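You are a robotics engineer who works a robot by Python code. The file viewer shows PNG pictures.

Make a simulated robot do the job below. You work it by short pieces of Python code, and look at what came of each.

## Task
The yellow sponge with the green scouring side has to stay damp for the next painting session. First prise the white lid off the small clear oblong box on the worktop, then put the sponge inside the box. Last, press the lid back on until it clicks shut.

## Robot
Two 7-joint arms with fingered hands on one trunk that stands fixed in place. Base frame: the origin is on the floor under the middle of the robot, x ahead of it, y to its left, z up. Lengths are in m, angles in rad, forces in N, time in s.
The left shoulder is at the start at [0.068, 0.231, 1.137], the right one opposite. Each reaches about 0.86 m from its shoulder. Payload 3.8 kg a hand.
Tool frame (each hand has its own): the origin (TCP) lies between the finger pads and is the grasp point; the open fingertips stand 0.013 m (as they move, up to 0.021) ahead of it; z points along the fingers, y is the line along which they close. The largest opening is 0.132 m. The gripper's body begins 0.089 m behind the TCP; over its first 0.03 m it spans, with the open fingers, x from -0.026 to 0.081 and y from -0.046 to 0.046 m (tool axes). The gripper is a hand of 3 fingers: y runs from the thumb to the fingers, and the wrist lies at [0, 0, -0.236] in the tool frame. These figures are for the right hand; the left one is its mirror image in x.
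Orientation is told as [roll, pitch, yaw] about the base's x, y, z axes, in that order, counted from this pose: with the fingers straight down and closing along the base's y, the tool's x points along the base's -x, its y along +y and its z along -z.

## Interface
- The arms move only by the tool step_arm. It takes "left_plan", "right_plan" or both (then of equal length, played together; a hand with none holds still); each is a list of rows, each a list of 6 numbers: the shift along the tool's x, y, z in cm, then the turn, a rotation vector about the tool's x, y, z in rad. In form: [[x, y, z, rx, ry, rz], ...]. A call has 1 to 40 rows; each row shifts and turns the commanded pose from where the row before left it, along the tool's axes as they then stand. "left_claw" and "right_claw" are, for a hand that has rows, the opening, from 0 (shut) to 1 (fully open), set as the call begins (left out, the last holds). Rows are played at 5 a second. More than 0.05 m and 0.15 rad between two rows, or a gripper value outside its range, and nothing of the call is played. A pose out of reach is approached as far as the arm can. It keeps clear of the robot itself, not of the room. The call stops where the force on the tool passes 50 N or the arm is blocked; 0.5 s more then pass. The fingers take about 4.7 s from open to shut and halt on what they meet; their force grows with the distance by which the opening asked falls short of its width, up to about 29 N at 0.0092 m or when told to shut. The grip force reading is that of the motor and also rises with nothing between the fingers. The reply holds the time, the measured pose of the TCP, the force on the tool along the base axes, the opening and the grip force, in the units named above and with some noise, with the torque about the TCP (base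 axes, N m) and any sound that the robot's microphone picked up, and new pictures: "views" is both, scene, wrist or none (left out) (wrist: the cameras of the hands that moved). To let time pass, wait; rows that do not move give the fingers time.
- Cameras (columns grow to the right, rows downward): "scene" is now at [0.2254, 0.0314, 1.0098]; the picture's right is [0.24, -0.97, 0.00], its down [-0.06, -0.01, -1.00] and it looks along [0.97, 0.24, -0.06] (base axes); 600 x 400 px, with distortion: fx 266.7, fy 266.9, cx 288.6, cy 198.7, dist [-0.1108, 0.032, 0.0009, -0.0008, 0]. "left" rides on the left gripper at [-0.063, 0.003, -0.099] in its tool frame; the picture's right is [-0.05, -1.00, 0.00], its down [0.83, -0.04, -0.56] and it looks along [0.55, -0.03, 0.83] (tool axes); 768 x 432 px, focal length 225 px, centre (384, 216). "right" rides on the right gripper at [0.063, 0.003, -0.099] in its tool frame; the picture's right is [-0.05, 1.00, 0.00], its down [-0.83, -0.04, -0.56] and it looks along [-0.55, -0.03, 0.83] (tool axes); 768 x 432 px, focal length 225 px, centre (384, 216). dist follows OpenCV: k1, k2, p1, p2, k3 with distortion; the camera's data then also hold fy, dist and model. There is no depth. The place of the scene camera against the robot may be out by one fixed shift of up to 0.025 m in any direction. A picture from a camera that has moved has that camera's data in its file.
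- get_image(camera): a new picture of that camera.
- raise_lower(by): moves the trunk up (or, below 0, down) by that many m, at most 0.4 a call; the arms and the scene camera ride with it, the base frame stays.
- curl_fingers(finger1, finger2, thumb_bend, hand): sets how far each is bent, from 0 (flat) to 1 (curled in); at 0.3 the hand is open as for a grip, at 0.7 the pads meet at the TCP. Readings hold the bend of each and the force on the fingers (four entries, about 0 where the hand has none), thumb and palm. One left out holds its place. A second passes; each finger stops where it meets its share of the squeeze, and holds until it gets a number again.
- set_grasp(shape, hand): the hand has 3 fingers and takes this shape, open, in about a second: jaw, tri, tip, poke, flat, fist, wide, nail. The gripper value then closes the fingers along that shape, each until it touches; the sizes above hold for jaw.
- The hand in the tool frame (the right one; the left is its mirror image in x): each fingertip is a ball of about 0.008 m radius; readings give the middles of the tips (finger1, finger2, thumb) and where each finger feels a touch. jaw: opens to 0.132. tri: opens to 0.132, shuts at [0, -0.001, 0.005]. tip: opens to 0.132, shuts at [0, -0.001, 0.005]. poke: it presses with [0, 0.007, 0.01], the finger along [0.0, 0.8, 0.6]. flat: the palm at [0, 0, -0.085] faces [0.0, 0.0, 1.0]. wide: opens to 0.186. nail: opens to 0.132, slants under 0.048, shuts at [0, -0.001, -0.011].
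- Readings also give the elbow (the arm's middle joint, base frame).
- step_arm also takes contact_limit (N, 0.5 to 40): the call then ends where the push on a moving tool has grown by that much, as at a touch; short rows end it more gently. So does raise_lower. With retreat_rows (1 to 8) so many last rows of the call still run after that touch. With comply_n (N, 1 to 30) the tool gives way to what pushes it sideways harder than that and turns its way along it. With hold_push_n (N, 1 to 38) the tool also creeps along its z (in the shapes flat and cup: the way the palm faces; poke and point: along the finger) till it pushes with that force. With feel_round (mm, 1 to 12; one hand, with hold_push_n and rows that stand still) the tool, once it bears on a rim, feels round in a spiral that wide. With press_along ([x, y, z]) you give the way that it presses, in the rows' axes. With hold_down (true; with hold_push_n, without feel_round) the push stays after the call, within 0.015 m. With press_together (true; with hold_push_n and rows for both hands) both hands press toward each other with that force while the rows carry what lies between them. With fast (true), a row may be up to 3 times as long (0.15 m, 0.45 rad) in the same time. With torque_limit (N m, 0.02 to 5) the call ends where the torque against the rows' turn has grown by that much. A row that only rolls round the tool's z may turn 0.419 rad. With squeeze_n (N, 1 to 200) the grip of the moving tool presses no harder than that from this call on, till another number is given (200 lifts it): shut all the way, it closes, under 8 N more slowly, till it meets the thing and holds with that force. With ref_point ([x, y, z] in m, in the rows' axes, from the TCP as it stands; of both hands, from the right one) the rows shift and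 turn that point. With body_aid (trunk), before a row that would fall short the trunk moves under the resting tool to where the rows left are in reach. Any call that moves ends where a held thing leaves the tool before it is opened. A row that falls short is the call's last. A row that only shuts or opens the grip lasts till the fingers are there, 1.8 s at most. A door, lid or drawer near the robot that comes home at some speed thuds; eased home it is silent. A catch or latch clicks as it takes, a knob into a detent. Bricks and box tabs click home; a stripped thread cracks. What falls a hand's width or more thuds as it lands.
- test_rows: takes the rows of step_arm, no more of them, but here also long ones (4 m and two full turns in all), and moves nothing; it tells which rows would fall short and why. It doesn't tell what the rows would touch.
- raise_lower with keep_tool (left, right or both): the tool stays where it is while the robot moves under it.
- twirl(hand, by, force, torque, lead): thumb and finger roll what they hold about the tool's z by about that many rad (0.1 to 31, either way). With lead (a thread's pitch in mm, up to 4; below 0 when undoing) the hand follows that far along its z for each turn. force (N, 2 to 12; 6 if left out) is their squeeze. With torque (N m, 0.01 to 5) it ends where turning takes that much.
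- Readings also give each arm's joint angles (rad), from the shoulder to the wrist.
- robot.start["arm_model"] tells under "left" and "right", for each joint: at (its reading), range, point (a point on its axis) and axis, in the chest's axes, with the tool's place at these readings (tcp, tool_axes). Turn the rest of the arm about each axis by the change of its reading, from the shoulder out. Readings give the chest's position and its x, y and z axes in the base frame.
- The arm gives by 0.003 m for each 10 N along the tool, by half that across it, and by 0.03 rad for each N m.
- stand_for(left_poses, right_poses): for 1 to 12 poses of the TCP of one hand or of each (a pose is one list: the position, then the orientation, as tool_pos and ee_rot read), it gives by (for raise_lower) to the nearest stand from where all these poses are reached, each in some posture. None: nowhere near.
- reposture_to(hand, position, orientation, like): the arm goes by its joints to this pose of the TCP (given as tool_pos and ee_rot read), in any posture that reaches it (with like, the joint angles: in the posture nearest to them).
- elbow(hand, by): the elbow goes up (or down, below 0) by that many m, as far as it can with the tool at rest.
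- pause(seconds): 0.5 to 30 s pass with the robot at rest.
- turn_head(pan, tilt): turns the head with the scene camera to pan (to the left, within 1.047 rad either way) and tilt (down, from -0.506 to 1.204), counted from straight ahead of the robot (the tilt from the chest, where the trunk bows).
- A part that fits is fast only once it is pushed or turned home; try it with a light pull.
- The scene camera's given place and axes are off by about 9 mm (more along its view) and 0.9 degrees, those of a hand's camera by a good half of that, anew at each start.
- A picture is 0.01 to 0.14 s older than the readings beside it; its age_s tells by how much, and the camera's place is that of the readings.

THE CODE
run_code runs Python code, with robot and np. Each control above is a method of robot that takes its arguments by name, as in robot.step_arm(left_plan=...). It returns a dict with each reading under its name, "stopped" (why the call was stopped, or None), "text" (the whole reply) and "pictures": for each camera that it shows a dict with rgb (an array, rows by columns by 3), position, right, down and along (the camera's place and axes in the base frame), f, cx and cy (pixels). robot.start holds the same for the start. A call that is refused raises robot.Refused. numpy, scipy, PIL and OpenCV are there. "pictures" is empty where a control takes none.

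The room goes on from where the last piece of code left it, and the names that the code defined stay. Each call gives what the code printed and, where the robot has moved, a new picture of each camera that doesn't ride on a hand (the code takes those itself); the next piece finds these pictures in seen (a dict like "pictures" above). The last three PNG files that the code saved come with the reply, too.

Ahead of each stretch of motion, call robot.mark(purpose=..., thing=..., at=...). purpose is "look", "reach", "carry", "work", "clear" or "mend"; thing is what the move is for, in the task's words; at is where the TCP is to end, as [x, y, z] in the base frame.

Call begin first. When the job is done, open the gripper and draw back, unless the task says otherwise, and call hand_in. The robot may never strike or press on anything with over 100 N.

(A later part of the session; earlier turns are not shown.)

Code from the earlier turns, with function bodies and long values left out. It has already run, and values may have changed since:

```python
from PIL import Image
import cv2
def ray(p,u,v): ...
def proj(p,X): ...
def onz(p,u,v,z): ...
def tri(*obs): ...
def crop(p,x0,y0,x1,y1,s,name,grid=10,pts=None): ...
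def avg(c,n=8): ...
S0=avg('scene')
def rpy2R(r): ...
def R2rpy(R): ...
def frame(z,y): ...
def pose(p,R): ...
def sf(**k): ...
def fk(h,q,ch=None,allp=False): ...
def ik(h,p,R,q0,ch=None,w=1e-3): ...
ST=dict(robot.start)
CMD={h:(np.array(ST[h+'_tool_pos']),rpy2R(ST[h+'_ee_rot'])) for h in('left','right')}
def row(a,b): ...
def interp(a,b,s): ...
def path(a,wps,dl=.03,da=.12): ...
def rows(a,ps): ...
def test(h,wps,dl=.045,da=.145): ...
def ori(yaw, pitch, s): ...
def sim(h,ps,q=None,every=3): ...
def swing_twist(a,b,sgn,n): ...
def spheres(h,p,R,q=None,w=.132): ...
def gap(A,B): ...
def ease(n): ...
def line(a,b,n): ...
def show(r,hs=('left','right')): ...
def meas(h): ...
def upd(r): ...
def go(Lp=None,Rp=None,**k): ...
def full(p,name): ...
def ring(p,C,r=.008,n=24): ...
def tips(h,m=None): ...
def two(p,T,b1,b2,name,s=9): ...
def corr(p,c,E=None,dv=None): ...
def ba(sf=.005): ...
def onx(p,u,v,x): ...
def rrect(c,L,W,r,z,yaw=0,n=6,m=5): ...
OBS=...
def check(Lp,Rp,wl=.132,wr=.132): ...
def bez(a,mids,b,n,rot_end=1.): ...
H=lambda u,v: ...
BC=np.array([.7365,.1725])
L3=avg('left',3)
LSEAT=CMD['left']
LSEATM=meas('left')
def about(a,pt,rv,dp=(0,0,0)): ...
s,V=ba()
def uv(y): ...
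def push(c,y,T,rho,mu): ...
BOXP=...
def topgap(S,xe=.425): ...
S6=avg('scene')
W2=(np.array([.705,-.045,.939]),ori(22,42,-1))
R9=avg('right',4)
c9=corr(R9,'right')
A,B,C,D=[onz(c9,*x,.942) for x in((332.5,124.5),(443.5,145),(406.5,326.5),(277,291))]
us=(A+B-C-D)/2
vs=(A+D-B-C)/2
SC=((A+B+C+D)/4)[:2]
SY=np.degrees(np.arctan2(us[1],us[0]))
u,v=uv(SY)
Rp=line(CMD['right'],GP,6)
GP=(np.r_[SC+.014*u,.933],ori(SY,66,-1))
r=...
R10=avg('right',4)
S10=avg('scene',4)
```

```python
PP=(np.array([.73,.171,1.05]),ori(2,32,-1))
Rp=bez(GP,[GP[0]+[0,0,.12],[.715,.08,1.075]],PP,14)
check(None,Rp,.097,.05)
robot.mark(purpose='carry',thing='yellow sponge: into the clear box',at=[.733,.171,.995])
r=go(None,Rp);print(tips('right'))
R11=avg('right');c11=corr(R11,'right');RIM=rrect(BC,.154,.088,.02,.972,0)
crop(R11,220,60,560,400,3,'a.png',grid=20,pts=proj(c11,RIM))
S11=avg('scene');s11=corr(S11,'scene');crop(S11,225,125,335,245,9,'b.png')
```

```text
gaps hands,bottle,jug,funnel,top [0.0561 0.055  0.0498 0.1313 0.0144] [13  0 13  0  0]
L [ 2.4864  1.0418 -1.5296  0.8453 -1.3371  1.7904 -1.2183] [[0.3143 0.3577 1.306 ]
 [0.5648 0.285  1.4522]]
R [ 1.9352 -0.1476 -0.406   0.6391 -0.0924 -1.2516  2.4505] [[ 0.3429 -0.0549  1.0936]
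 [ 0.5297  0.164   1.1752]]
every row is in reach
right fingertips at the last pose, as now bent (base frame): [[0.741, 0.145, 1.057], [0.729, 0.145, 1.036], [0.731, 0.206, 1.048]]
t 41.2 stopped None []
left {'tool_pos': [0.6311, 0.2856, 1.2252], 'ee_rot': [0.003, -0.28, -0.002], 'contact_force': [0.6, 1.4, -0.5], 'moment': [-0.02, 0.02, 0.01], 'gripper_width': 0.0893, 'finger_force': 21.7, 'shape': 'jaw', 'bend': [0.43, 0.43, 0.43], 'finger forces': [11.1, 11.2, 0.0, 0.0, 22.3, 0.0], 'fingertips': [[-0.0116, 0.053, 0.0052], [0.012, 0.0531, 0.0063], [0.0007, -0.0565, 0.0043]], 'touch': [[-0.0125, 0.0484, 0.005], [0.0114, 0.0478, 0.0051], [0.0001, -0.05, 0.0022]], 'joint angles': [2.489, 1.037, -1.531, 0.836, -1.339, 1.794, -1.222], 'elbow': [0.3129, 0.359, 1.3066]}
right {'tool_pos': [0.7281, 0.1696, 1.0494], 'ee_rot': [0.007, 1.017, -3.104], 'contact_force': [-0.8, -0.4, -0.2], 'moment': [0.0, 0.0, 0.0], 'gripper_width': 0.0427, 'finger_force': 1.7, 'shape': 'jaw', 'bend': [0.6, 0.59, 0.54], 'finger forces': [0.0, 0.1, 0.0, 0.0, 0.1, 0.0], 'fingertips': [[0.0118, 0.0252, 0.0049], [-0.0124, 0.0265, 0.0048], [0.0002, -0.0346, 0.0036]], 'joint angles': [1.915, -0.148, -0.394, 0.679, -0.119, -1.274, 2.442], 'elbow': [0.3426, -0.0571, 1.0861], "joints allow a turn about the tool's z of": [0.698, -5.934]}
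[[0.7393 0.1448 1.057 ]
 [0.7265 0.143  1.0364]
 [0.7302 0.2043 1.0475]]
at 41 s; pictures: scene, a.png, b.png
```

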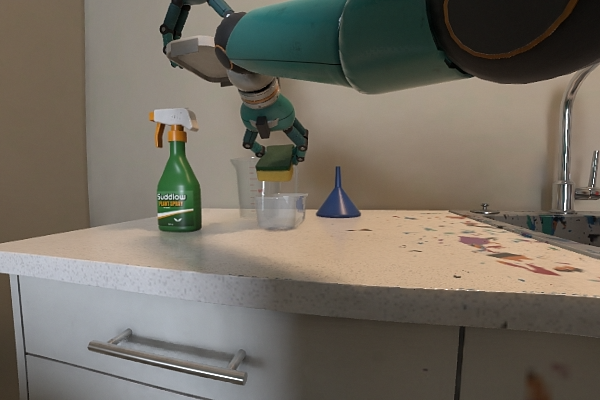

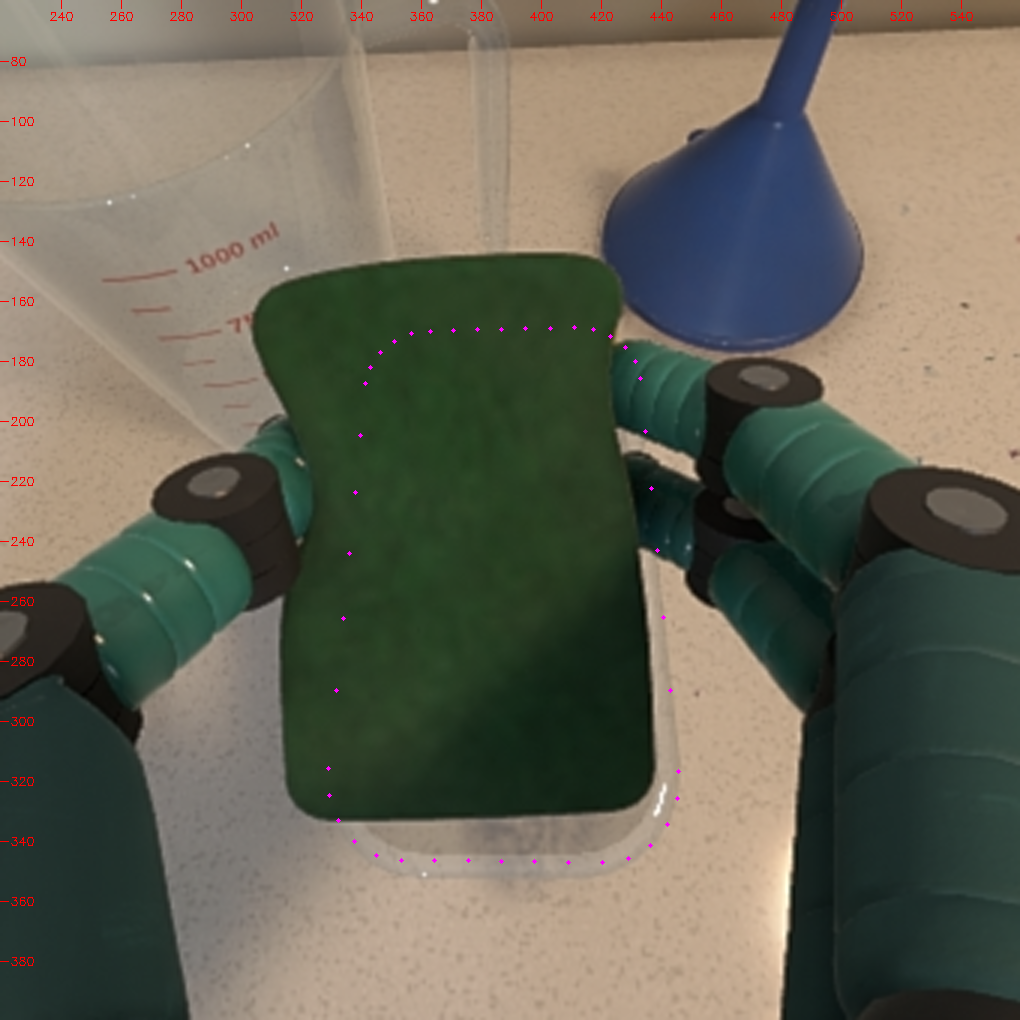

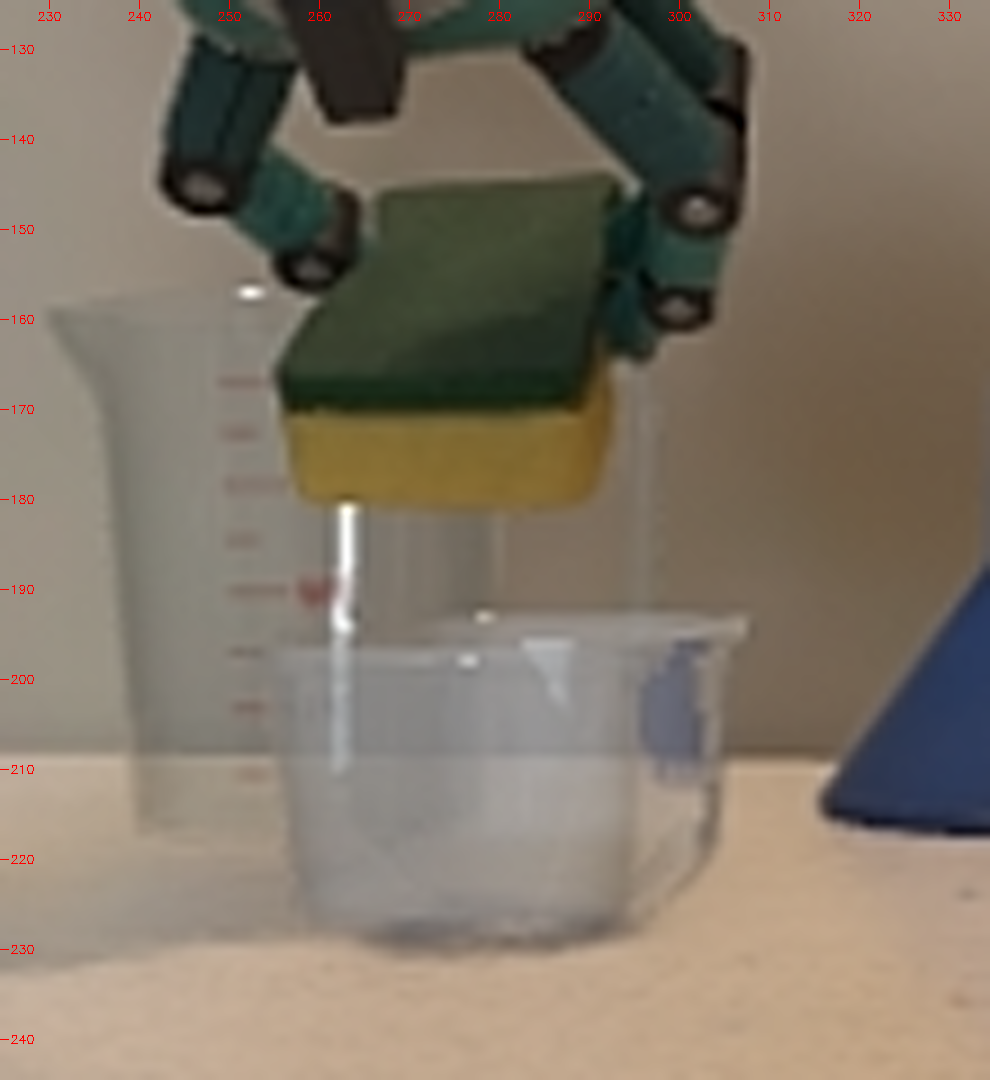

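```python
for k,o in {'nearL':[(c11,316,334),(s11,255,166)],'nearR':[(c11,439,330),(s11,289,166)],'farL':[(c11,300,152),(s11,266.5,145.3)],'farR':[(c11,429,143),(s11,294,143.7)]}.items():print(k,*tri(*o))
print([onz(c11,*x,.972) for x in((385,352),(446,315),(385,345))])
print(onx(s11,258,180,.69),onx(s11,290,180,.69))
```

```text
nearL [0.6708 0.2064 1.0262] [0.0014, 0.0014]
nearR [0.6728 0.1423 1.024 ] [0.0007, 0.0007]
farL [0.7506 0.2098 1.0743] [0.0006, 0.0006]
farR [0.7526 0.1495 1.0753] [0.0006, 0.0006]
[array([0.6562, 0.1737, 0.972 ]), array([0.6805, 0.1282, 0.972 ]), array([0.6605, 0.1737, 0.972 ])]
[0.69   0.2067 1.0004] [0.69   0.1442 0.9995]
at 41 s; pictures: none, as the robot has not moved
```

```python
PL=(np.array([.742,.1695,.996]),ori(0,27,-1))
Rp=bez(CMD['right'],[[.741,.1695,1.03]],PL,7,.6);check(None,Rp,.097,.05)
r=go(None,Rp,contact_limit=4);print(tips('right'))
R12=avg('right',3);crop(R12,220,60,560,420,3,'a.png',grid=20,pts=proj(corr(R12,'right'),RIM))
S12=avg('scene',4);crop(S12,225,135,335,245,9,'b.png')
```

```text
gaps hands,bottle,jug,funnel,top [0.0595 0.055  0.0378 0.117  0.0592] [0 0 6 6 6]
L [ 2.4881  1.0423 -1.5295  0.8449 -1.3373  1.7913 -1.2188] [[0.3144 0.3575 1.3057]
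 [0.5648 0.285  1.4522]]
R [ 1.837  -0.1802 -0.4782  0.5918 -0.2409 -1.1256  2.5994] [[ 0.3367 -0.0536  1.0608]
 [ 0.5314  0.1695  1.1033]]
every row is in reach
right fingertips at the last pose, as now bent (base frame): [[0.752, 0.144, 1.004], [0.74, 0.143, 0.983], [0.745, 0.204, 0.994]]
t 43.9 stopped None []
left {'tool_pos': [0.631, 0.2859, 1.2252], 'ee_rot': [0.003, -0.28, -0.001], 'contact_force': [-0.7, 0.1, -0.6], 'moment': [-0.01, 0.01, 0.02], 'gripper_width': 0.0893, 'finger_force': 22.4, 'shape': 'jaw', 'bend': [0.43, 0.43, 0.43], 'finger forces': [11.2, 11.1, 0.0, 0.0, 22.3, 0.0], 'fingertips': [[-0.0116, 0.053, 0.0052], [0.012, 0.0531, 0.0063], [0.0007, -0.0565, 0.0043]], 'touch': [[-0.0115, 0.0483, 0.0055], [0.0105, 0.0482, 0.0051], [0.0001, -0.0499, 0.0019]], 'joint angles': [2.489, 1.037, -1.531, 0.836, -1.339, 1.794, -1.222], 'elbow': [0.3129, 0.359, 1.3066]}
right {'tool_pos': [0.7406, 0.1692, 0.9978], 'ee_rot': [-0.002, 1.101, -3.143], 'contact_force': [0.1, 0.0, 0.4], 'moment': [-0.01, 0.0, -0.02], 'gripper_width': 0.0441, 'finger_force': 4.3, 'shape': 'jaw', 'bend': [0.59, 0.58, 0.54], 'finger forces': [0.0, 0.0, 0.1, 0.1, 0.1, 0.0], 'fingertips': [[0.0122, 0.0262, 0.0055], [-0.0116, 0.028, 0.0055], [-0.0004, -0.0359, 0.0043]], 'joint angles': [1.815, -0.175, -0.468, 0.632, -0.25, -1.14, 2.583], 'elbow': [0.3403, -0.0586, 1.0583], "joints allow a turn about the tool's z of": [0.524, -6.109]}
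[[0.751  0.143  1.0062]
 [0.7403 0.1412 0.9849]
 [0.7442 0.2051 0.9955]]
at 44 s; pictures: scene, a.png, b.png
```

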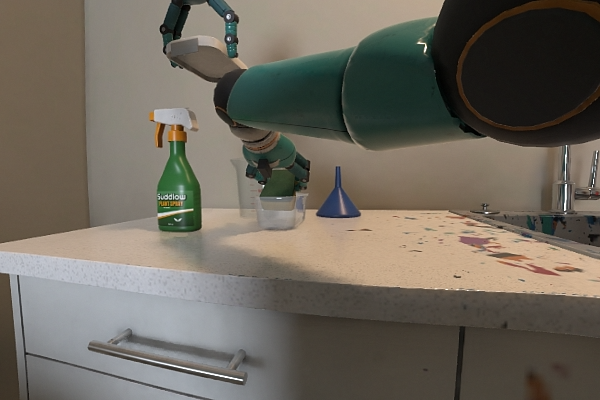

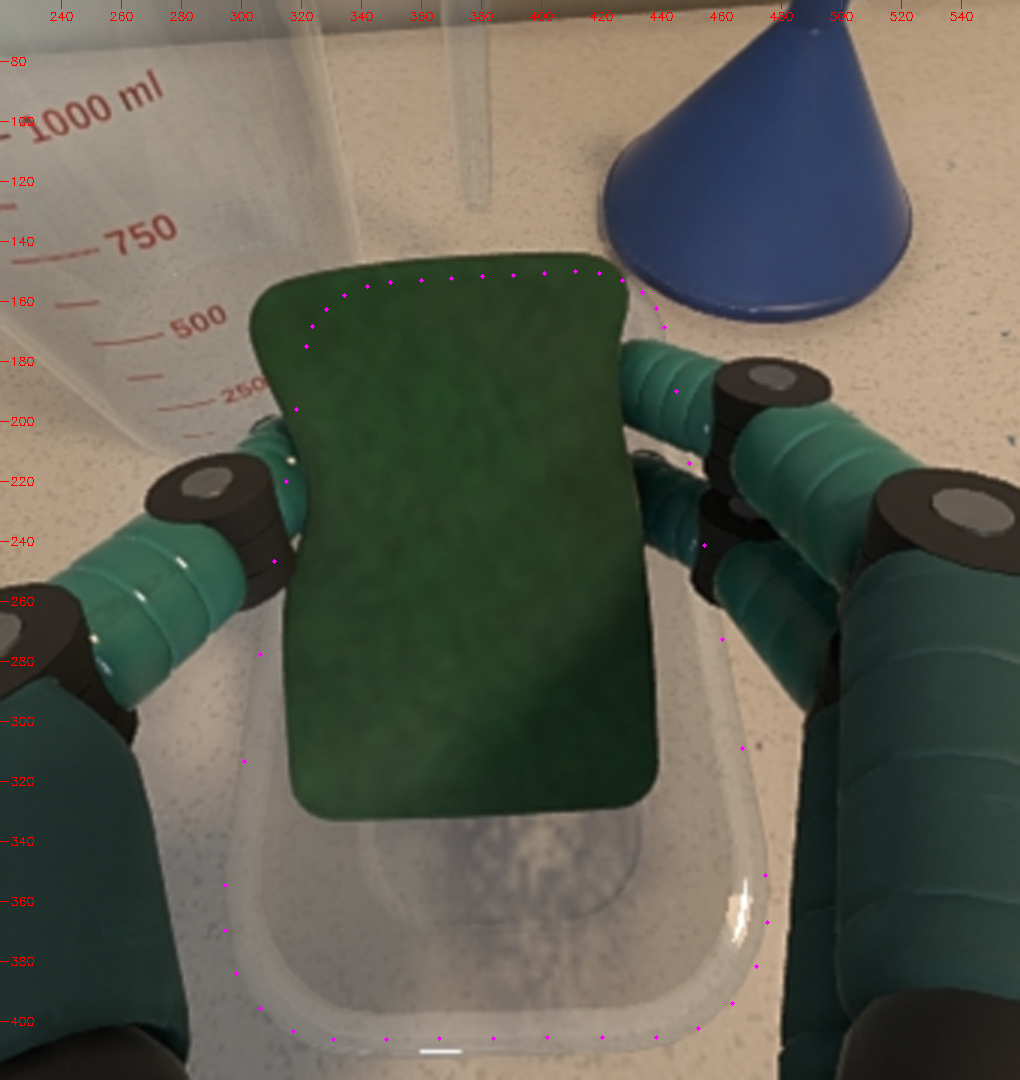

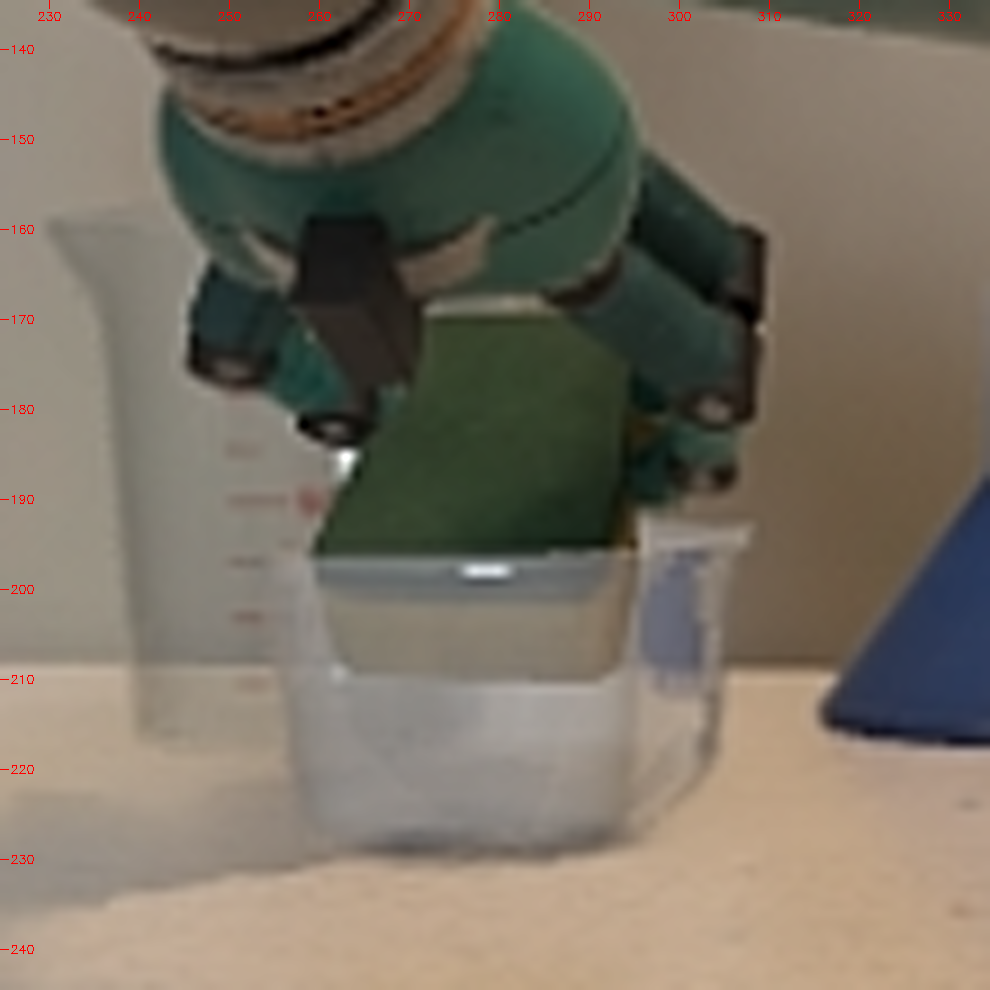

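```python
robot.mark(purpose='clear',thing='yellow sponge: let go in the box',at=list(PL[0]))
r=go(None,[PL]*4,right_claw=.68)
R13=avg('right',6);c13=corr(R13,'right');crop(R13,220,60,560,420,3,'a.png',grid=20,pts=proj(c13,RIM))
S13=avg('scene',6);crop(S13,225,135,335,245,9,'b.png')
```

```text
t 45.5 stopped None []
left {'tool_pos': [0.6311, 0.2858, 1.2251], 'ee_rot': [0.003, -0.28, -0.001], 'contact_force': [0.4, 0.1, -0.1], 'mean force': [-0.02, -0.07, -0.33], 'moment': [-0.01, 0.03, 0.0], 'gripper_width': 0.0893, 'finger_force': 22.2, 'shape': 'jaw', 'bend': [0.43, 0.43, 0.43], 'finger forces': [11.2, 11.2, 0.1, 0.0, 22.4, 0.0], 'fingertips': [[-0.0116, 0.053, 0.0052], [0.012, 0.0531, 0.0063], [0.0007, -0.0565, 0.0043]], 'touch': [[-0.0122, 0.0483, 0.0042], [0.0114, 0.0477, 0.0051], [-0.0005, -0.0506, 0.002]], 'joint angles': [2.489, 1.037, -1.531, 0.836, -1.339, 1.794, -1.222], 'elbow': [0.3129, 0.359, 1.3066]}
right {'tool_pos': [0.7406, 0.1693, 0.998], 'ee_rot': [-0.004, 1.101, -3.143], 'contact_force': [-0.5, -0.5, -0.8], 'mean force': [-0.16, 0.0, -0.08], 'moment': [-0.01, 0.0, 0.0], 'gripper_width': 0.0882, 'finger_force': 0.0, 'shape': 'jaw', 'bend': [0.43, 0.43, 0.44], 'finger forces': [0.0, 0.1, 0.0, 0.0, 0.0, 0.0], 'fingertips': [[0.0118, 0.0532, 0.0044], [-0.0121, 0.0533, 0.0052], [-0.0004, -0.0544, 0.0046]], 'joint angles': [1.815, -0.173, -0.468, 0.634, -0.25, -1.14, 2.583], 'elbow': [0.3403, -0.0586, 1.0583], "joints allow a turn about the tool's z of": [0.524, -6.109]}
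at 45 s; pictures: scene, a.png, b.png
```

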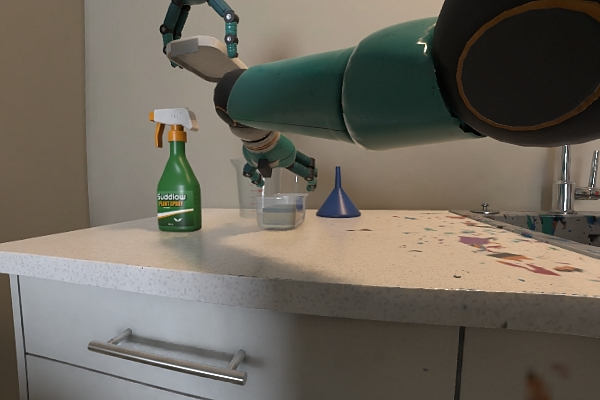

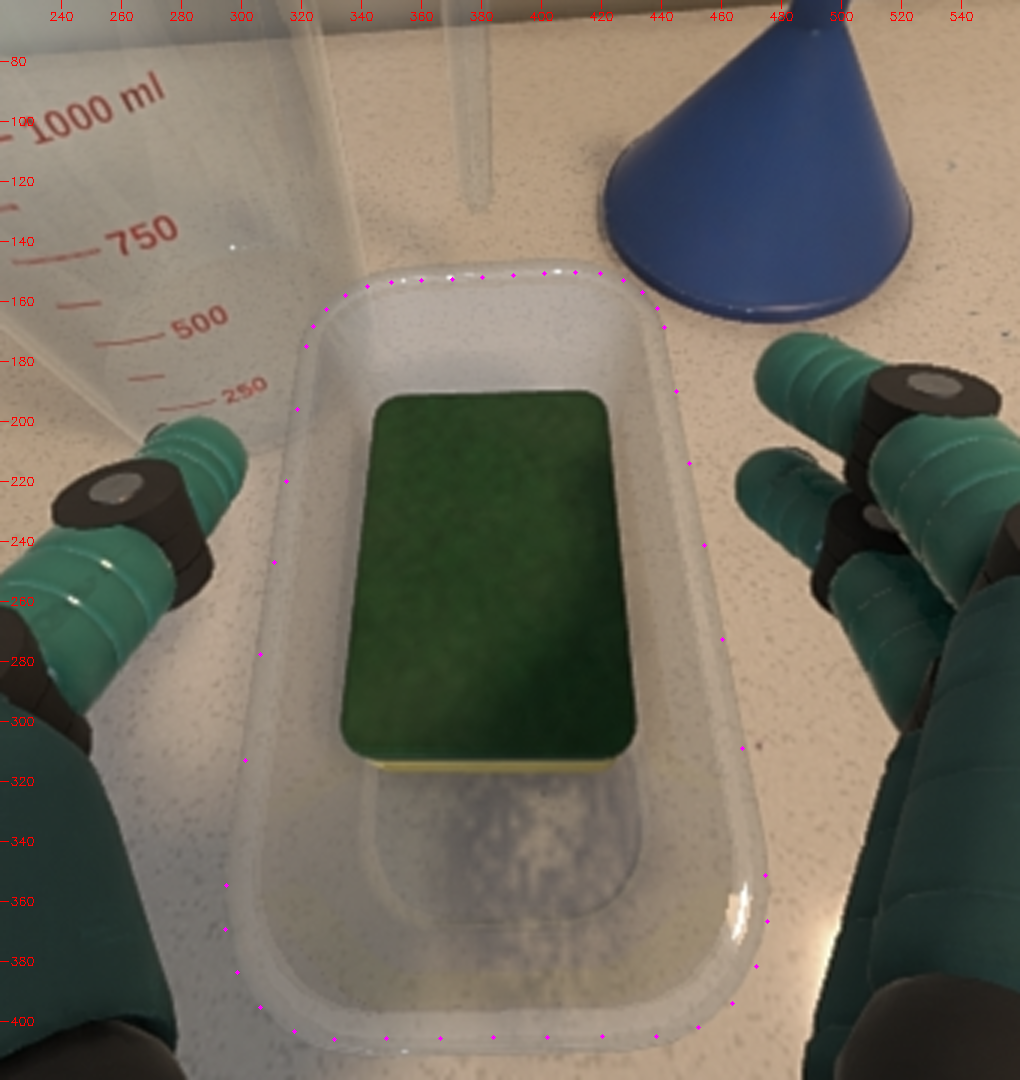

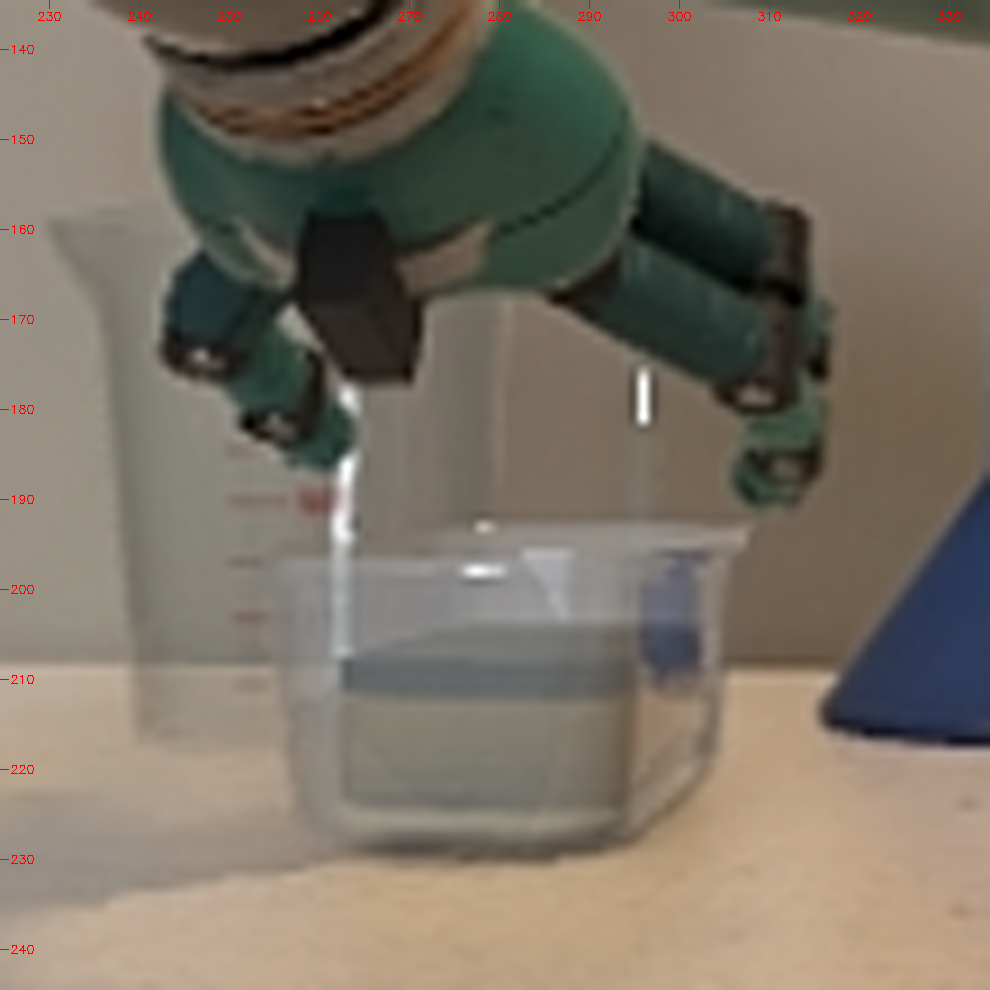

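```python
RAWAY=(np.array([.60,-.03,1.04]),ori(18,27,-1))
Rp=bez(CMD['right'],[[.69,.17,1.04],[.62,.08,1.045]],RAWAY,10);Rp+=[Rp[-1]]*7
LPRE=(LSEAT[0]+[0,0,.027],LSEAT[1])
Lp=[CMD['left']]*3+bez(CMD['left'],[[.67,.172,1.21],[.716,.1715,1.08]],LPRE,14)
check(Lp,Rp,.097,.09)
def lidpts(m): 
    X=np.vstack([rrect(BC,.163,.097,.024,z,.3) for z in(.977,.962)]+[[[.654,.1725+y,.952] for y in(-.025,.025)],[[.819,.1725+y,.952] for y in(-.025,.025)]]);return (X-LSEATM[0])@LSEATM[1]@m[1].T+m[0]
q=np.array(ST['right_joint angles']);o=[]
for a_,b_ in zip(Lp,Rp):
    q,e=ik('right',*b_,q);S=spheres('right',*b_,q,.09);X=lidpts(a_);X=np.c_[X,np.zeros(len(X))];o.append([gap(S,X),topgap(S),gap(X,OBS['jug']),gap(X,OBS['bottle']),gap(S,BOXP)])
print(np.array(o))
```

```text
gaps hands,bottle,jug,funnel,top [ 0.084   0.0502  0.0398  0.1217 -0.0546] [ 3  7  0  0 10]
L [ 2.1476  0.7262 -1.5637  0.7586 -1.3662  1.4366 -1.0819] [[0.3855 0.2848 1.2025]
 [0.6608 0.1715 1.2313]]
R [ 1.2061  0.2967 -0.3018  2.0955  0.1776 -1.6712  2.0408] [[ 0.3246 -0.2569  0.9072]
 [ 0.3997 -0.0951  1.1473]]
every row is in reach
left fingertips at the last pose, as now bent (base frame): [[0.727, 0.225, 0.999], [0.704, 0.225, 0.993], [0.716, 0.116, 0.997]]
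right fingertips at the last pose, as now bent (base frame): [[0.624, -0.078, 1.048], [0.615, -0.081, 1.026], [0.586, 0.022, 1.037]]
[[ 0.0896  0.0672  0.1458  0.0625  0.0105]
 [ 0.0961  0.0766  0.1458  0.0625  0.0211]
 [ 0.0971  0.0741  0.1458  0.0625  0.0348]
 [ 0.0937  0.0586  0.1414  0.0617  0.0475]
 [ 0.0969  0.0465  0.1337  0.0616  0.0502]
 [ 0.1094  0.0394  0.1211  0.0612  0.0587]
 [ 0.1294  0.0376  0.1061  0.0596  0.0761]
 [ 0.144   0.0391  0.0889  0.0589  0.0986]
 [ 0.1444  0.0414  0.07    0.0605  0.1209]
 [ 0.1443  0.0445  0.0505  0.0658  0.1384]
 [ 0.1306  0.0445  0.0322  0.0736  0.1384]
 [ 0.1218  0.0445  0.0153  0.0826  0.1384]
 [ 0.1181  0.0445  0.0013  0.0875  0.1384]
 [ 0.1186  0.0445 -0.0049  0.0898  0.1384]
 [ 0.1195  0.0445 -0.0056  0.0908  0.1384]
 [ 0.1216  0.0445 -0.0058  0.0913  0.1384]
 [ 0.1239  0.0445 -0.006   0.0913  0.1384]]
at 45 s; pictures: scene
```

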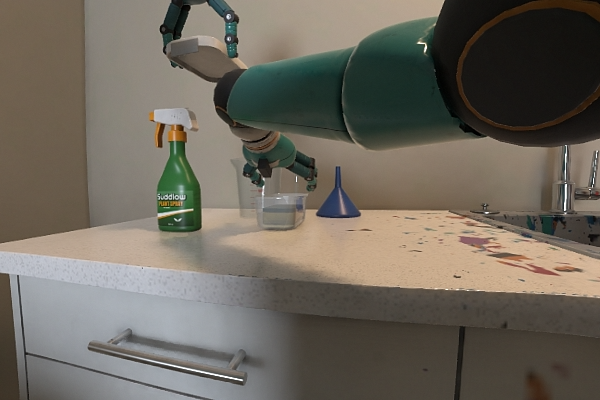

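```python
crop(R11,100,0,400,240,4,'a.png',grid=20)
for z in(1.05,1.058):print(z,[onz(c11,*x,z)[:2] for x in((225,127),(256,127),(280,120),(302,108),(320,94),(333,78))])
print([tri(*o) for o in([(c11,278,150),(c13,258,112),(V['S0'],256,167)],[(c11,293,170),(c13,251,143),(V['S0'],256,178.6)])])
print([onx(V['S0'],*x,.835) for x in((281,158),(280,188),(235,170),(240,215))])
crop(np.hstack([S0['rgb'][140:240,140:370],S6['rgb'][140:240,140:370]]),0,0,460,100,3,'b.png',grid=0)
print(cv2.phaseCorrelate(S0['rgb'][152:188,225:302,1].astype(float),S10['rgb'][152:188,225:302,1].astype(float),cv2.createHanningWindow((77,36),cv2.CV_64F)))
```

```text
1.05 [array([0.7945, 0.2786]), array([0.7936, 0.2569]), array([0.7992, 0.2416]), array([0.8098, 0.2282]), array([0.8232, 0.2173]), array([0.84  , 0.2096])]
1.058 [array([0.7859, 0.2703]), array([0.7851, 0.2502]), array([0.7903, 0.236 ]), array([0.8001, 0.2236]), array([0.8125, 0.2135]), array([0.828 , 0.2063])]
[(array([0.7907, 0.2444, 1.03  ]), [0.0059, 0.0104, 0.0045]), (array([0.7917, 0.2499, 1.0057]), [0.0009, 0.0011, 0.0006])]
[array([0.835 , 0.2011, 1.0548]), array([0.835 , 0.2045, 0.9825]), array([0.835 , 0.3224, 1.0288]), array([0.835 , 0.311 , 0.9146])]
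((-0.35542703323770297, 0.4657138509550478), 0.7813642518808378)
at 45 s; pictures: a.png, b.png
```

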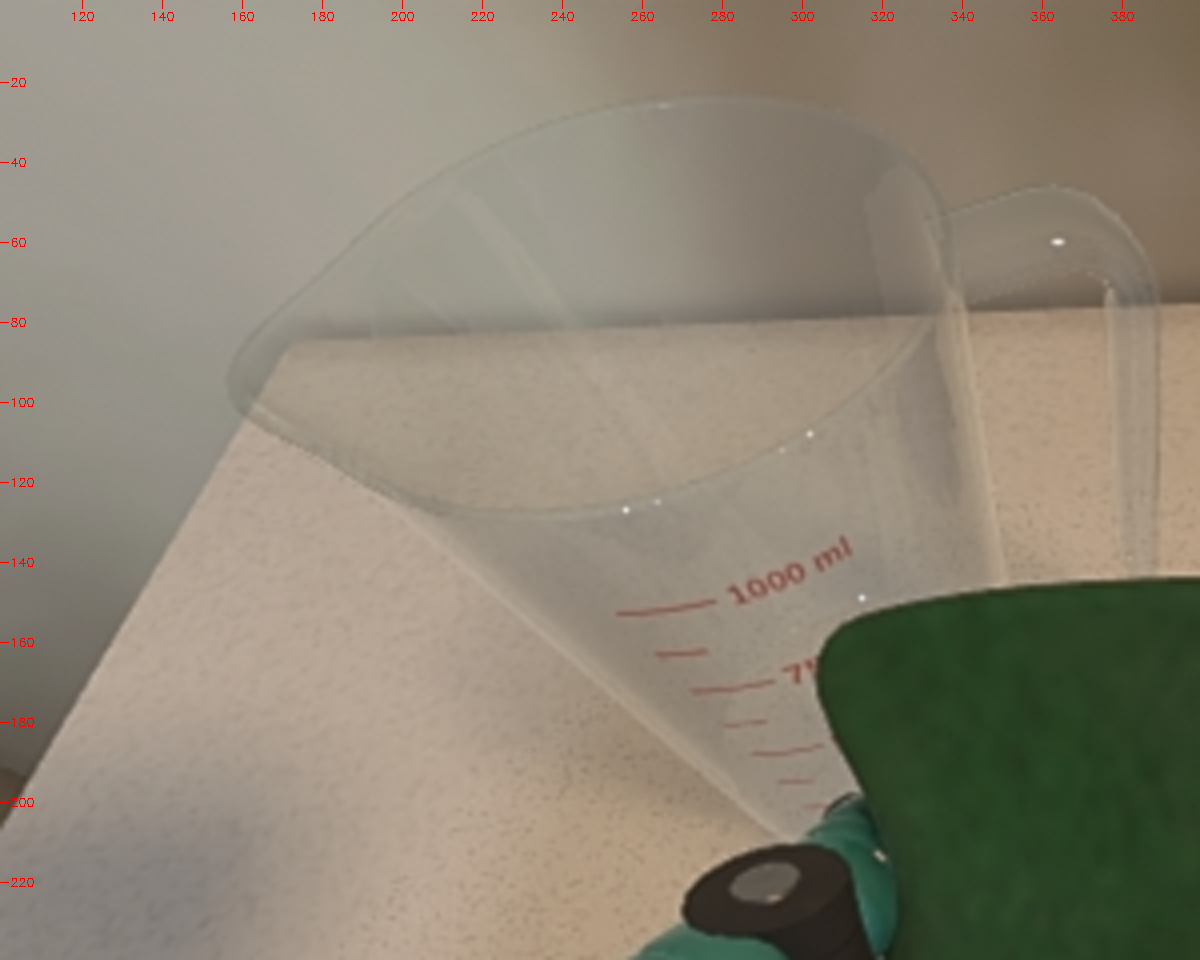

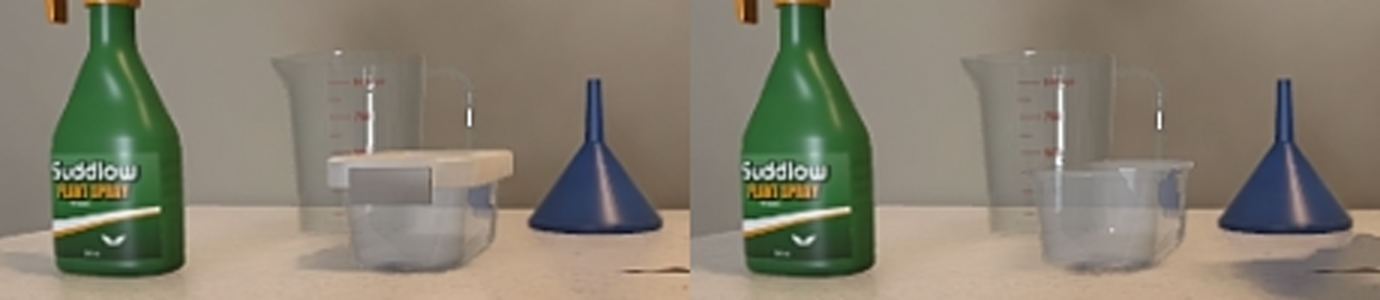

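```python
LPRE=(LSEAT[0]+[-.001,-.001,.025],LSEAT[1])
Lp=[CMD['left']]*3+bez(CMD['left'],[[.65,.16,1.20],[.69,.15,1.04]],LPRE,14)
OBS['jug']=np.array([[.845,.262,z,.055+(z-.98)*.04] for z in np.arange(.93,1.056,.005)])
q=np.array(ST['right_joint angles']);o=[]
for a_,b_ in zip(Lp,Rp):
    q,e=ik('right',*b_,q);S=spheres('right',*b_,q,.09);X=lidpts(a_);X=np.c_[X,np.zeros(len(X))];o.append([gap(S,X),gap(X,OBS['jug']),gap(X,OBS['bottle'])])
print(np.array(o).T);check(Lp,Rp,.097,.11)
robot.mark(purpose='carry',thing='white lid: back onto the box',at=list(LSEAT[0]))
r=go(Lp,Rp,right_claw=1)
R14=avg('right');c14=corr(R14,'right');S14=avg('scene');s14=corr(S14,'scene');L14=avg('left',4)
crop(S14,225,135,335,245,9,'a.png',pts=proj(s14,np.vstack([lidpts(meas('left')),RIM])))
crop(R14,130,0,390,170,5,'b.png',pts=proj(c14,np.vstack([lidpts(meas('left')),RIM])))
Image.fromarray(np.dstack([L3['rgb'][:,:,1],L14['rgb'][:,:,1],L14['rgb'][:,:,1]])).resize((1536,864)).save('c.png')
```

```text
[[0.0896 0.0961 0.0971 0.0919 0.0916 0.0999 0.1159 0.1245 0.121  0.1182
  0.1048 0.0989 0.1006 0.105  0.1114 0.1179 0.123 ]
 [0.1294 0.1294 0.1294 0.1253 0.1166 0.1038 0.0892 0.0735 0.0581 0.0448
  0.0327 0.0252 0.0209 0.0165 0.0119 0.0076 0.004 ]
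 [0.0625 0.0625 0.0625 0.0607 0.0596 0.0598 0.0582 0.0594 0.0652 0.0748
  0.0845 0.0919 0.0942 0.0947 0.0943 0.093  0.0919]]
gaps hands,bottle,jug,funnel,top [ 0.0815  0.045   0.0462  0.1194 -0.0546] [ 3  6  0  0 10]
L [ 2.1466  0.7303 -1.5677  0.7726 -1.3649  1.431  -1.0729] [[0.3853 0.2861 1.2023]
 [0.6598 0.1705 1.2293]]
R [ 1.2061  0.2967 -0.3018  2.0955  0.1776 -1.6712  2.0408] [[ 0.3246 -0.2569  0.9072]
 [ 0.3997 -0.0951  1.1473]]
every row is in reach
left fingertips at the last pose, as now bent (base frame): [[0.726, 0.224, 0.997], [0.703, 0.224, 0.991], [0.715, 0.115, 0.995]]
right fingertips at the last pose, as now bent (base frame): [[0.624, -0.078, 1.048], [0.615, -0.081, 1.026], [0.586, 0.022, 1.037]]
t 49.3 stopped None []
left {'tool_pos': [0.7141, 0.1705, 0.9989], 'ee_rot': [0.0, -0.226, 0.002], 'contact_force': [0.3, 1.2, 0.1], 'moment': [-0.02, 0.0, 0.01], 'gripper_width': 0.0893, 'finger_force': 22.2, 'shape': 'jaw', 'bend': [0.43, 0.43, 0.43], 'finger forces': [11.2, 11.2, 0.0, 0.1, 22.3, 0.0], 'fingertips': [[-0.0116, 0.053, 0.0052], [0.012, 0.0531, 0.0063], [0.0007, -0.0565, 0.0043]], 'touch': [[-0.0121, 0.048, 0.0052], [0.0122, 0.0475, 0.0052], [0.0002, -0.0508, 0.0016]], 'joint angles': [2.138, 0.726, -1.548, 0.768, -1.382, 1.438, -1.072], 'elbow': [0.385, 0.2883, 1.1965], "joints allow a turn about the tool's z of": [1.92, -4.189]}
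right {'tool_pos': [0.598, -0.0311, 1.0393], 'ee_rot': [-0.006, 1.104, -2.83], 'contact_force': [0.4, -0.3, -0.4], 'moment': [0.0, -0.01, -0.01], 'gripper_width': 0.132, 'finger_force': 0.1, 'shape': 'jaw', 'bend': [0.3, 0.3, 0.29], 'finger forces': [0.1, 0.0, 0.1, 0.1, 0.1, 0.0], 'fingertips': [[0.0117, 0.0736, 0.0044], [-0.0126, 0.0743, 0.0058], [0.0002, -0.0762, 0.0034]], 'joint angles': [1.208, 0.337, -0.326, 2.108, 0.201, -1.662, 2.084], 'elbow': [0.3279, -0.2703, 0.9141], "joints allow a turn about the tool's z of": [1.745, -6.283]}
at 49 s; pictures: scene, a.png, b.png, c.png
```

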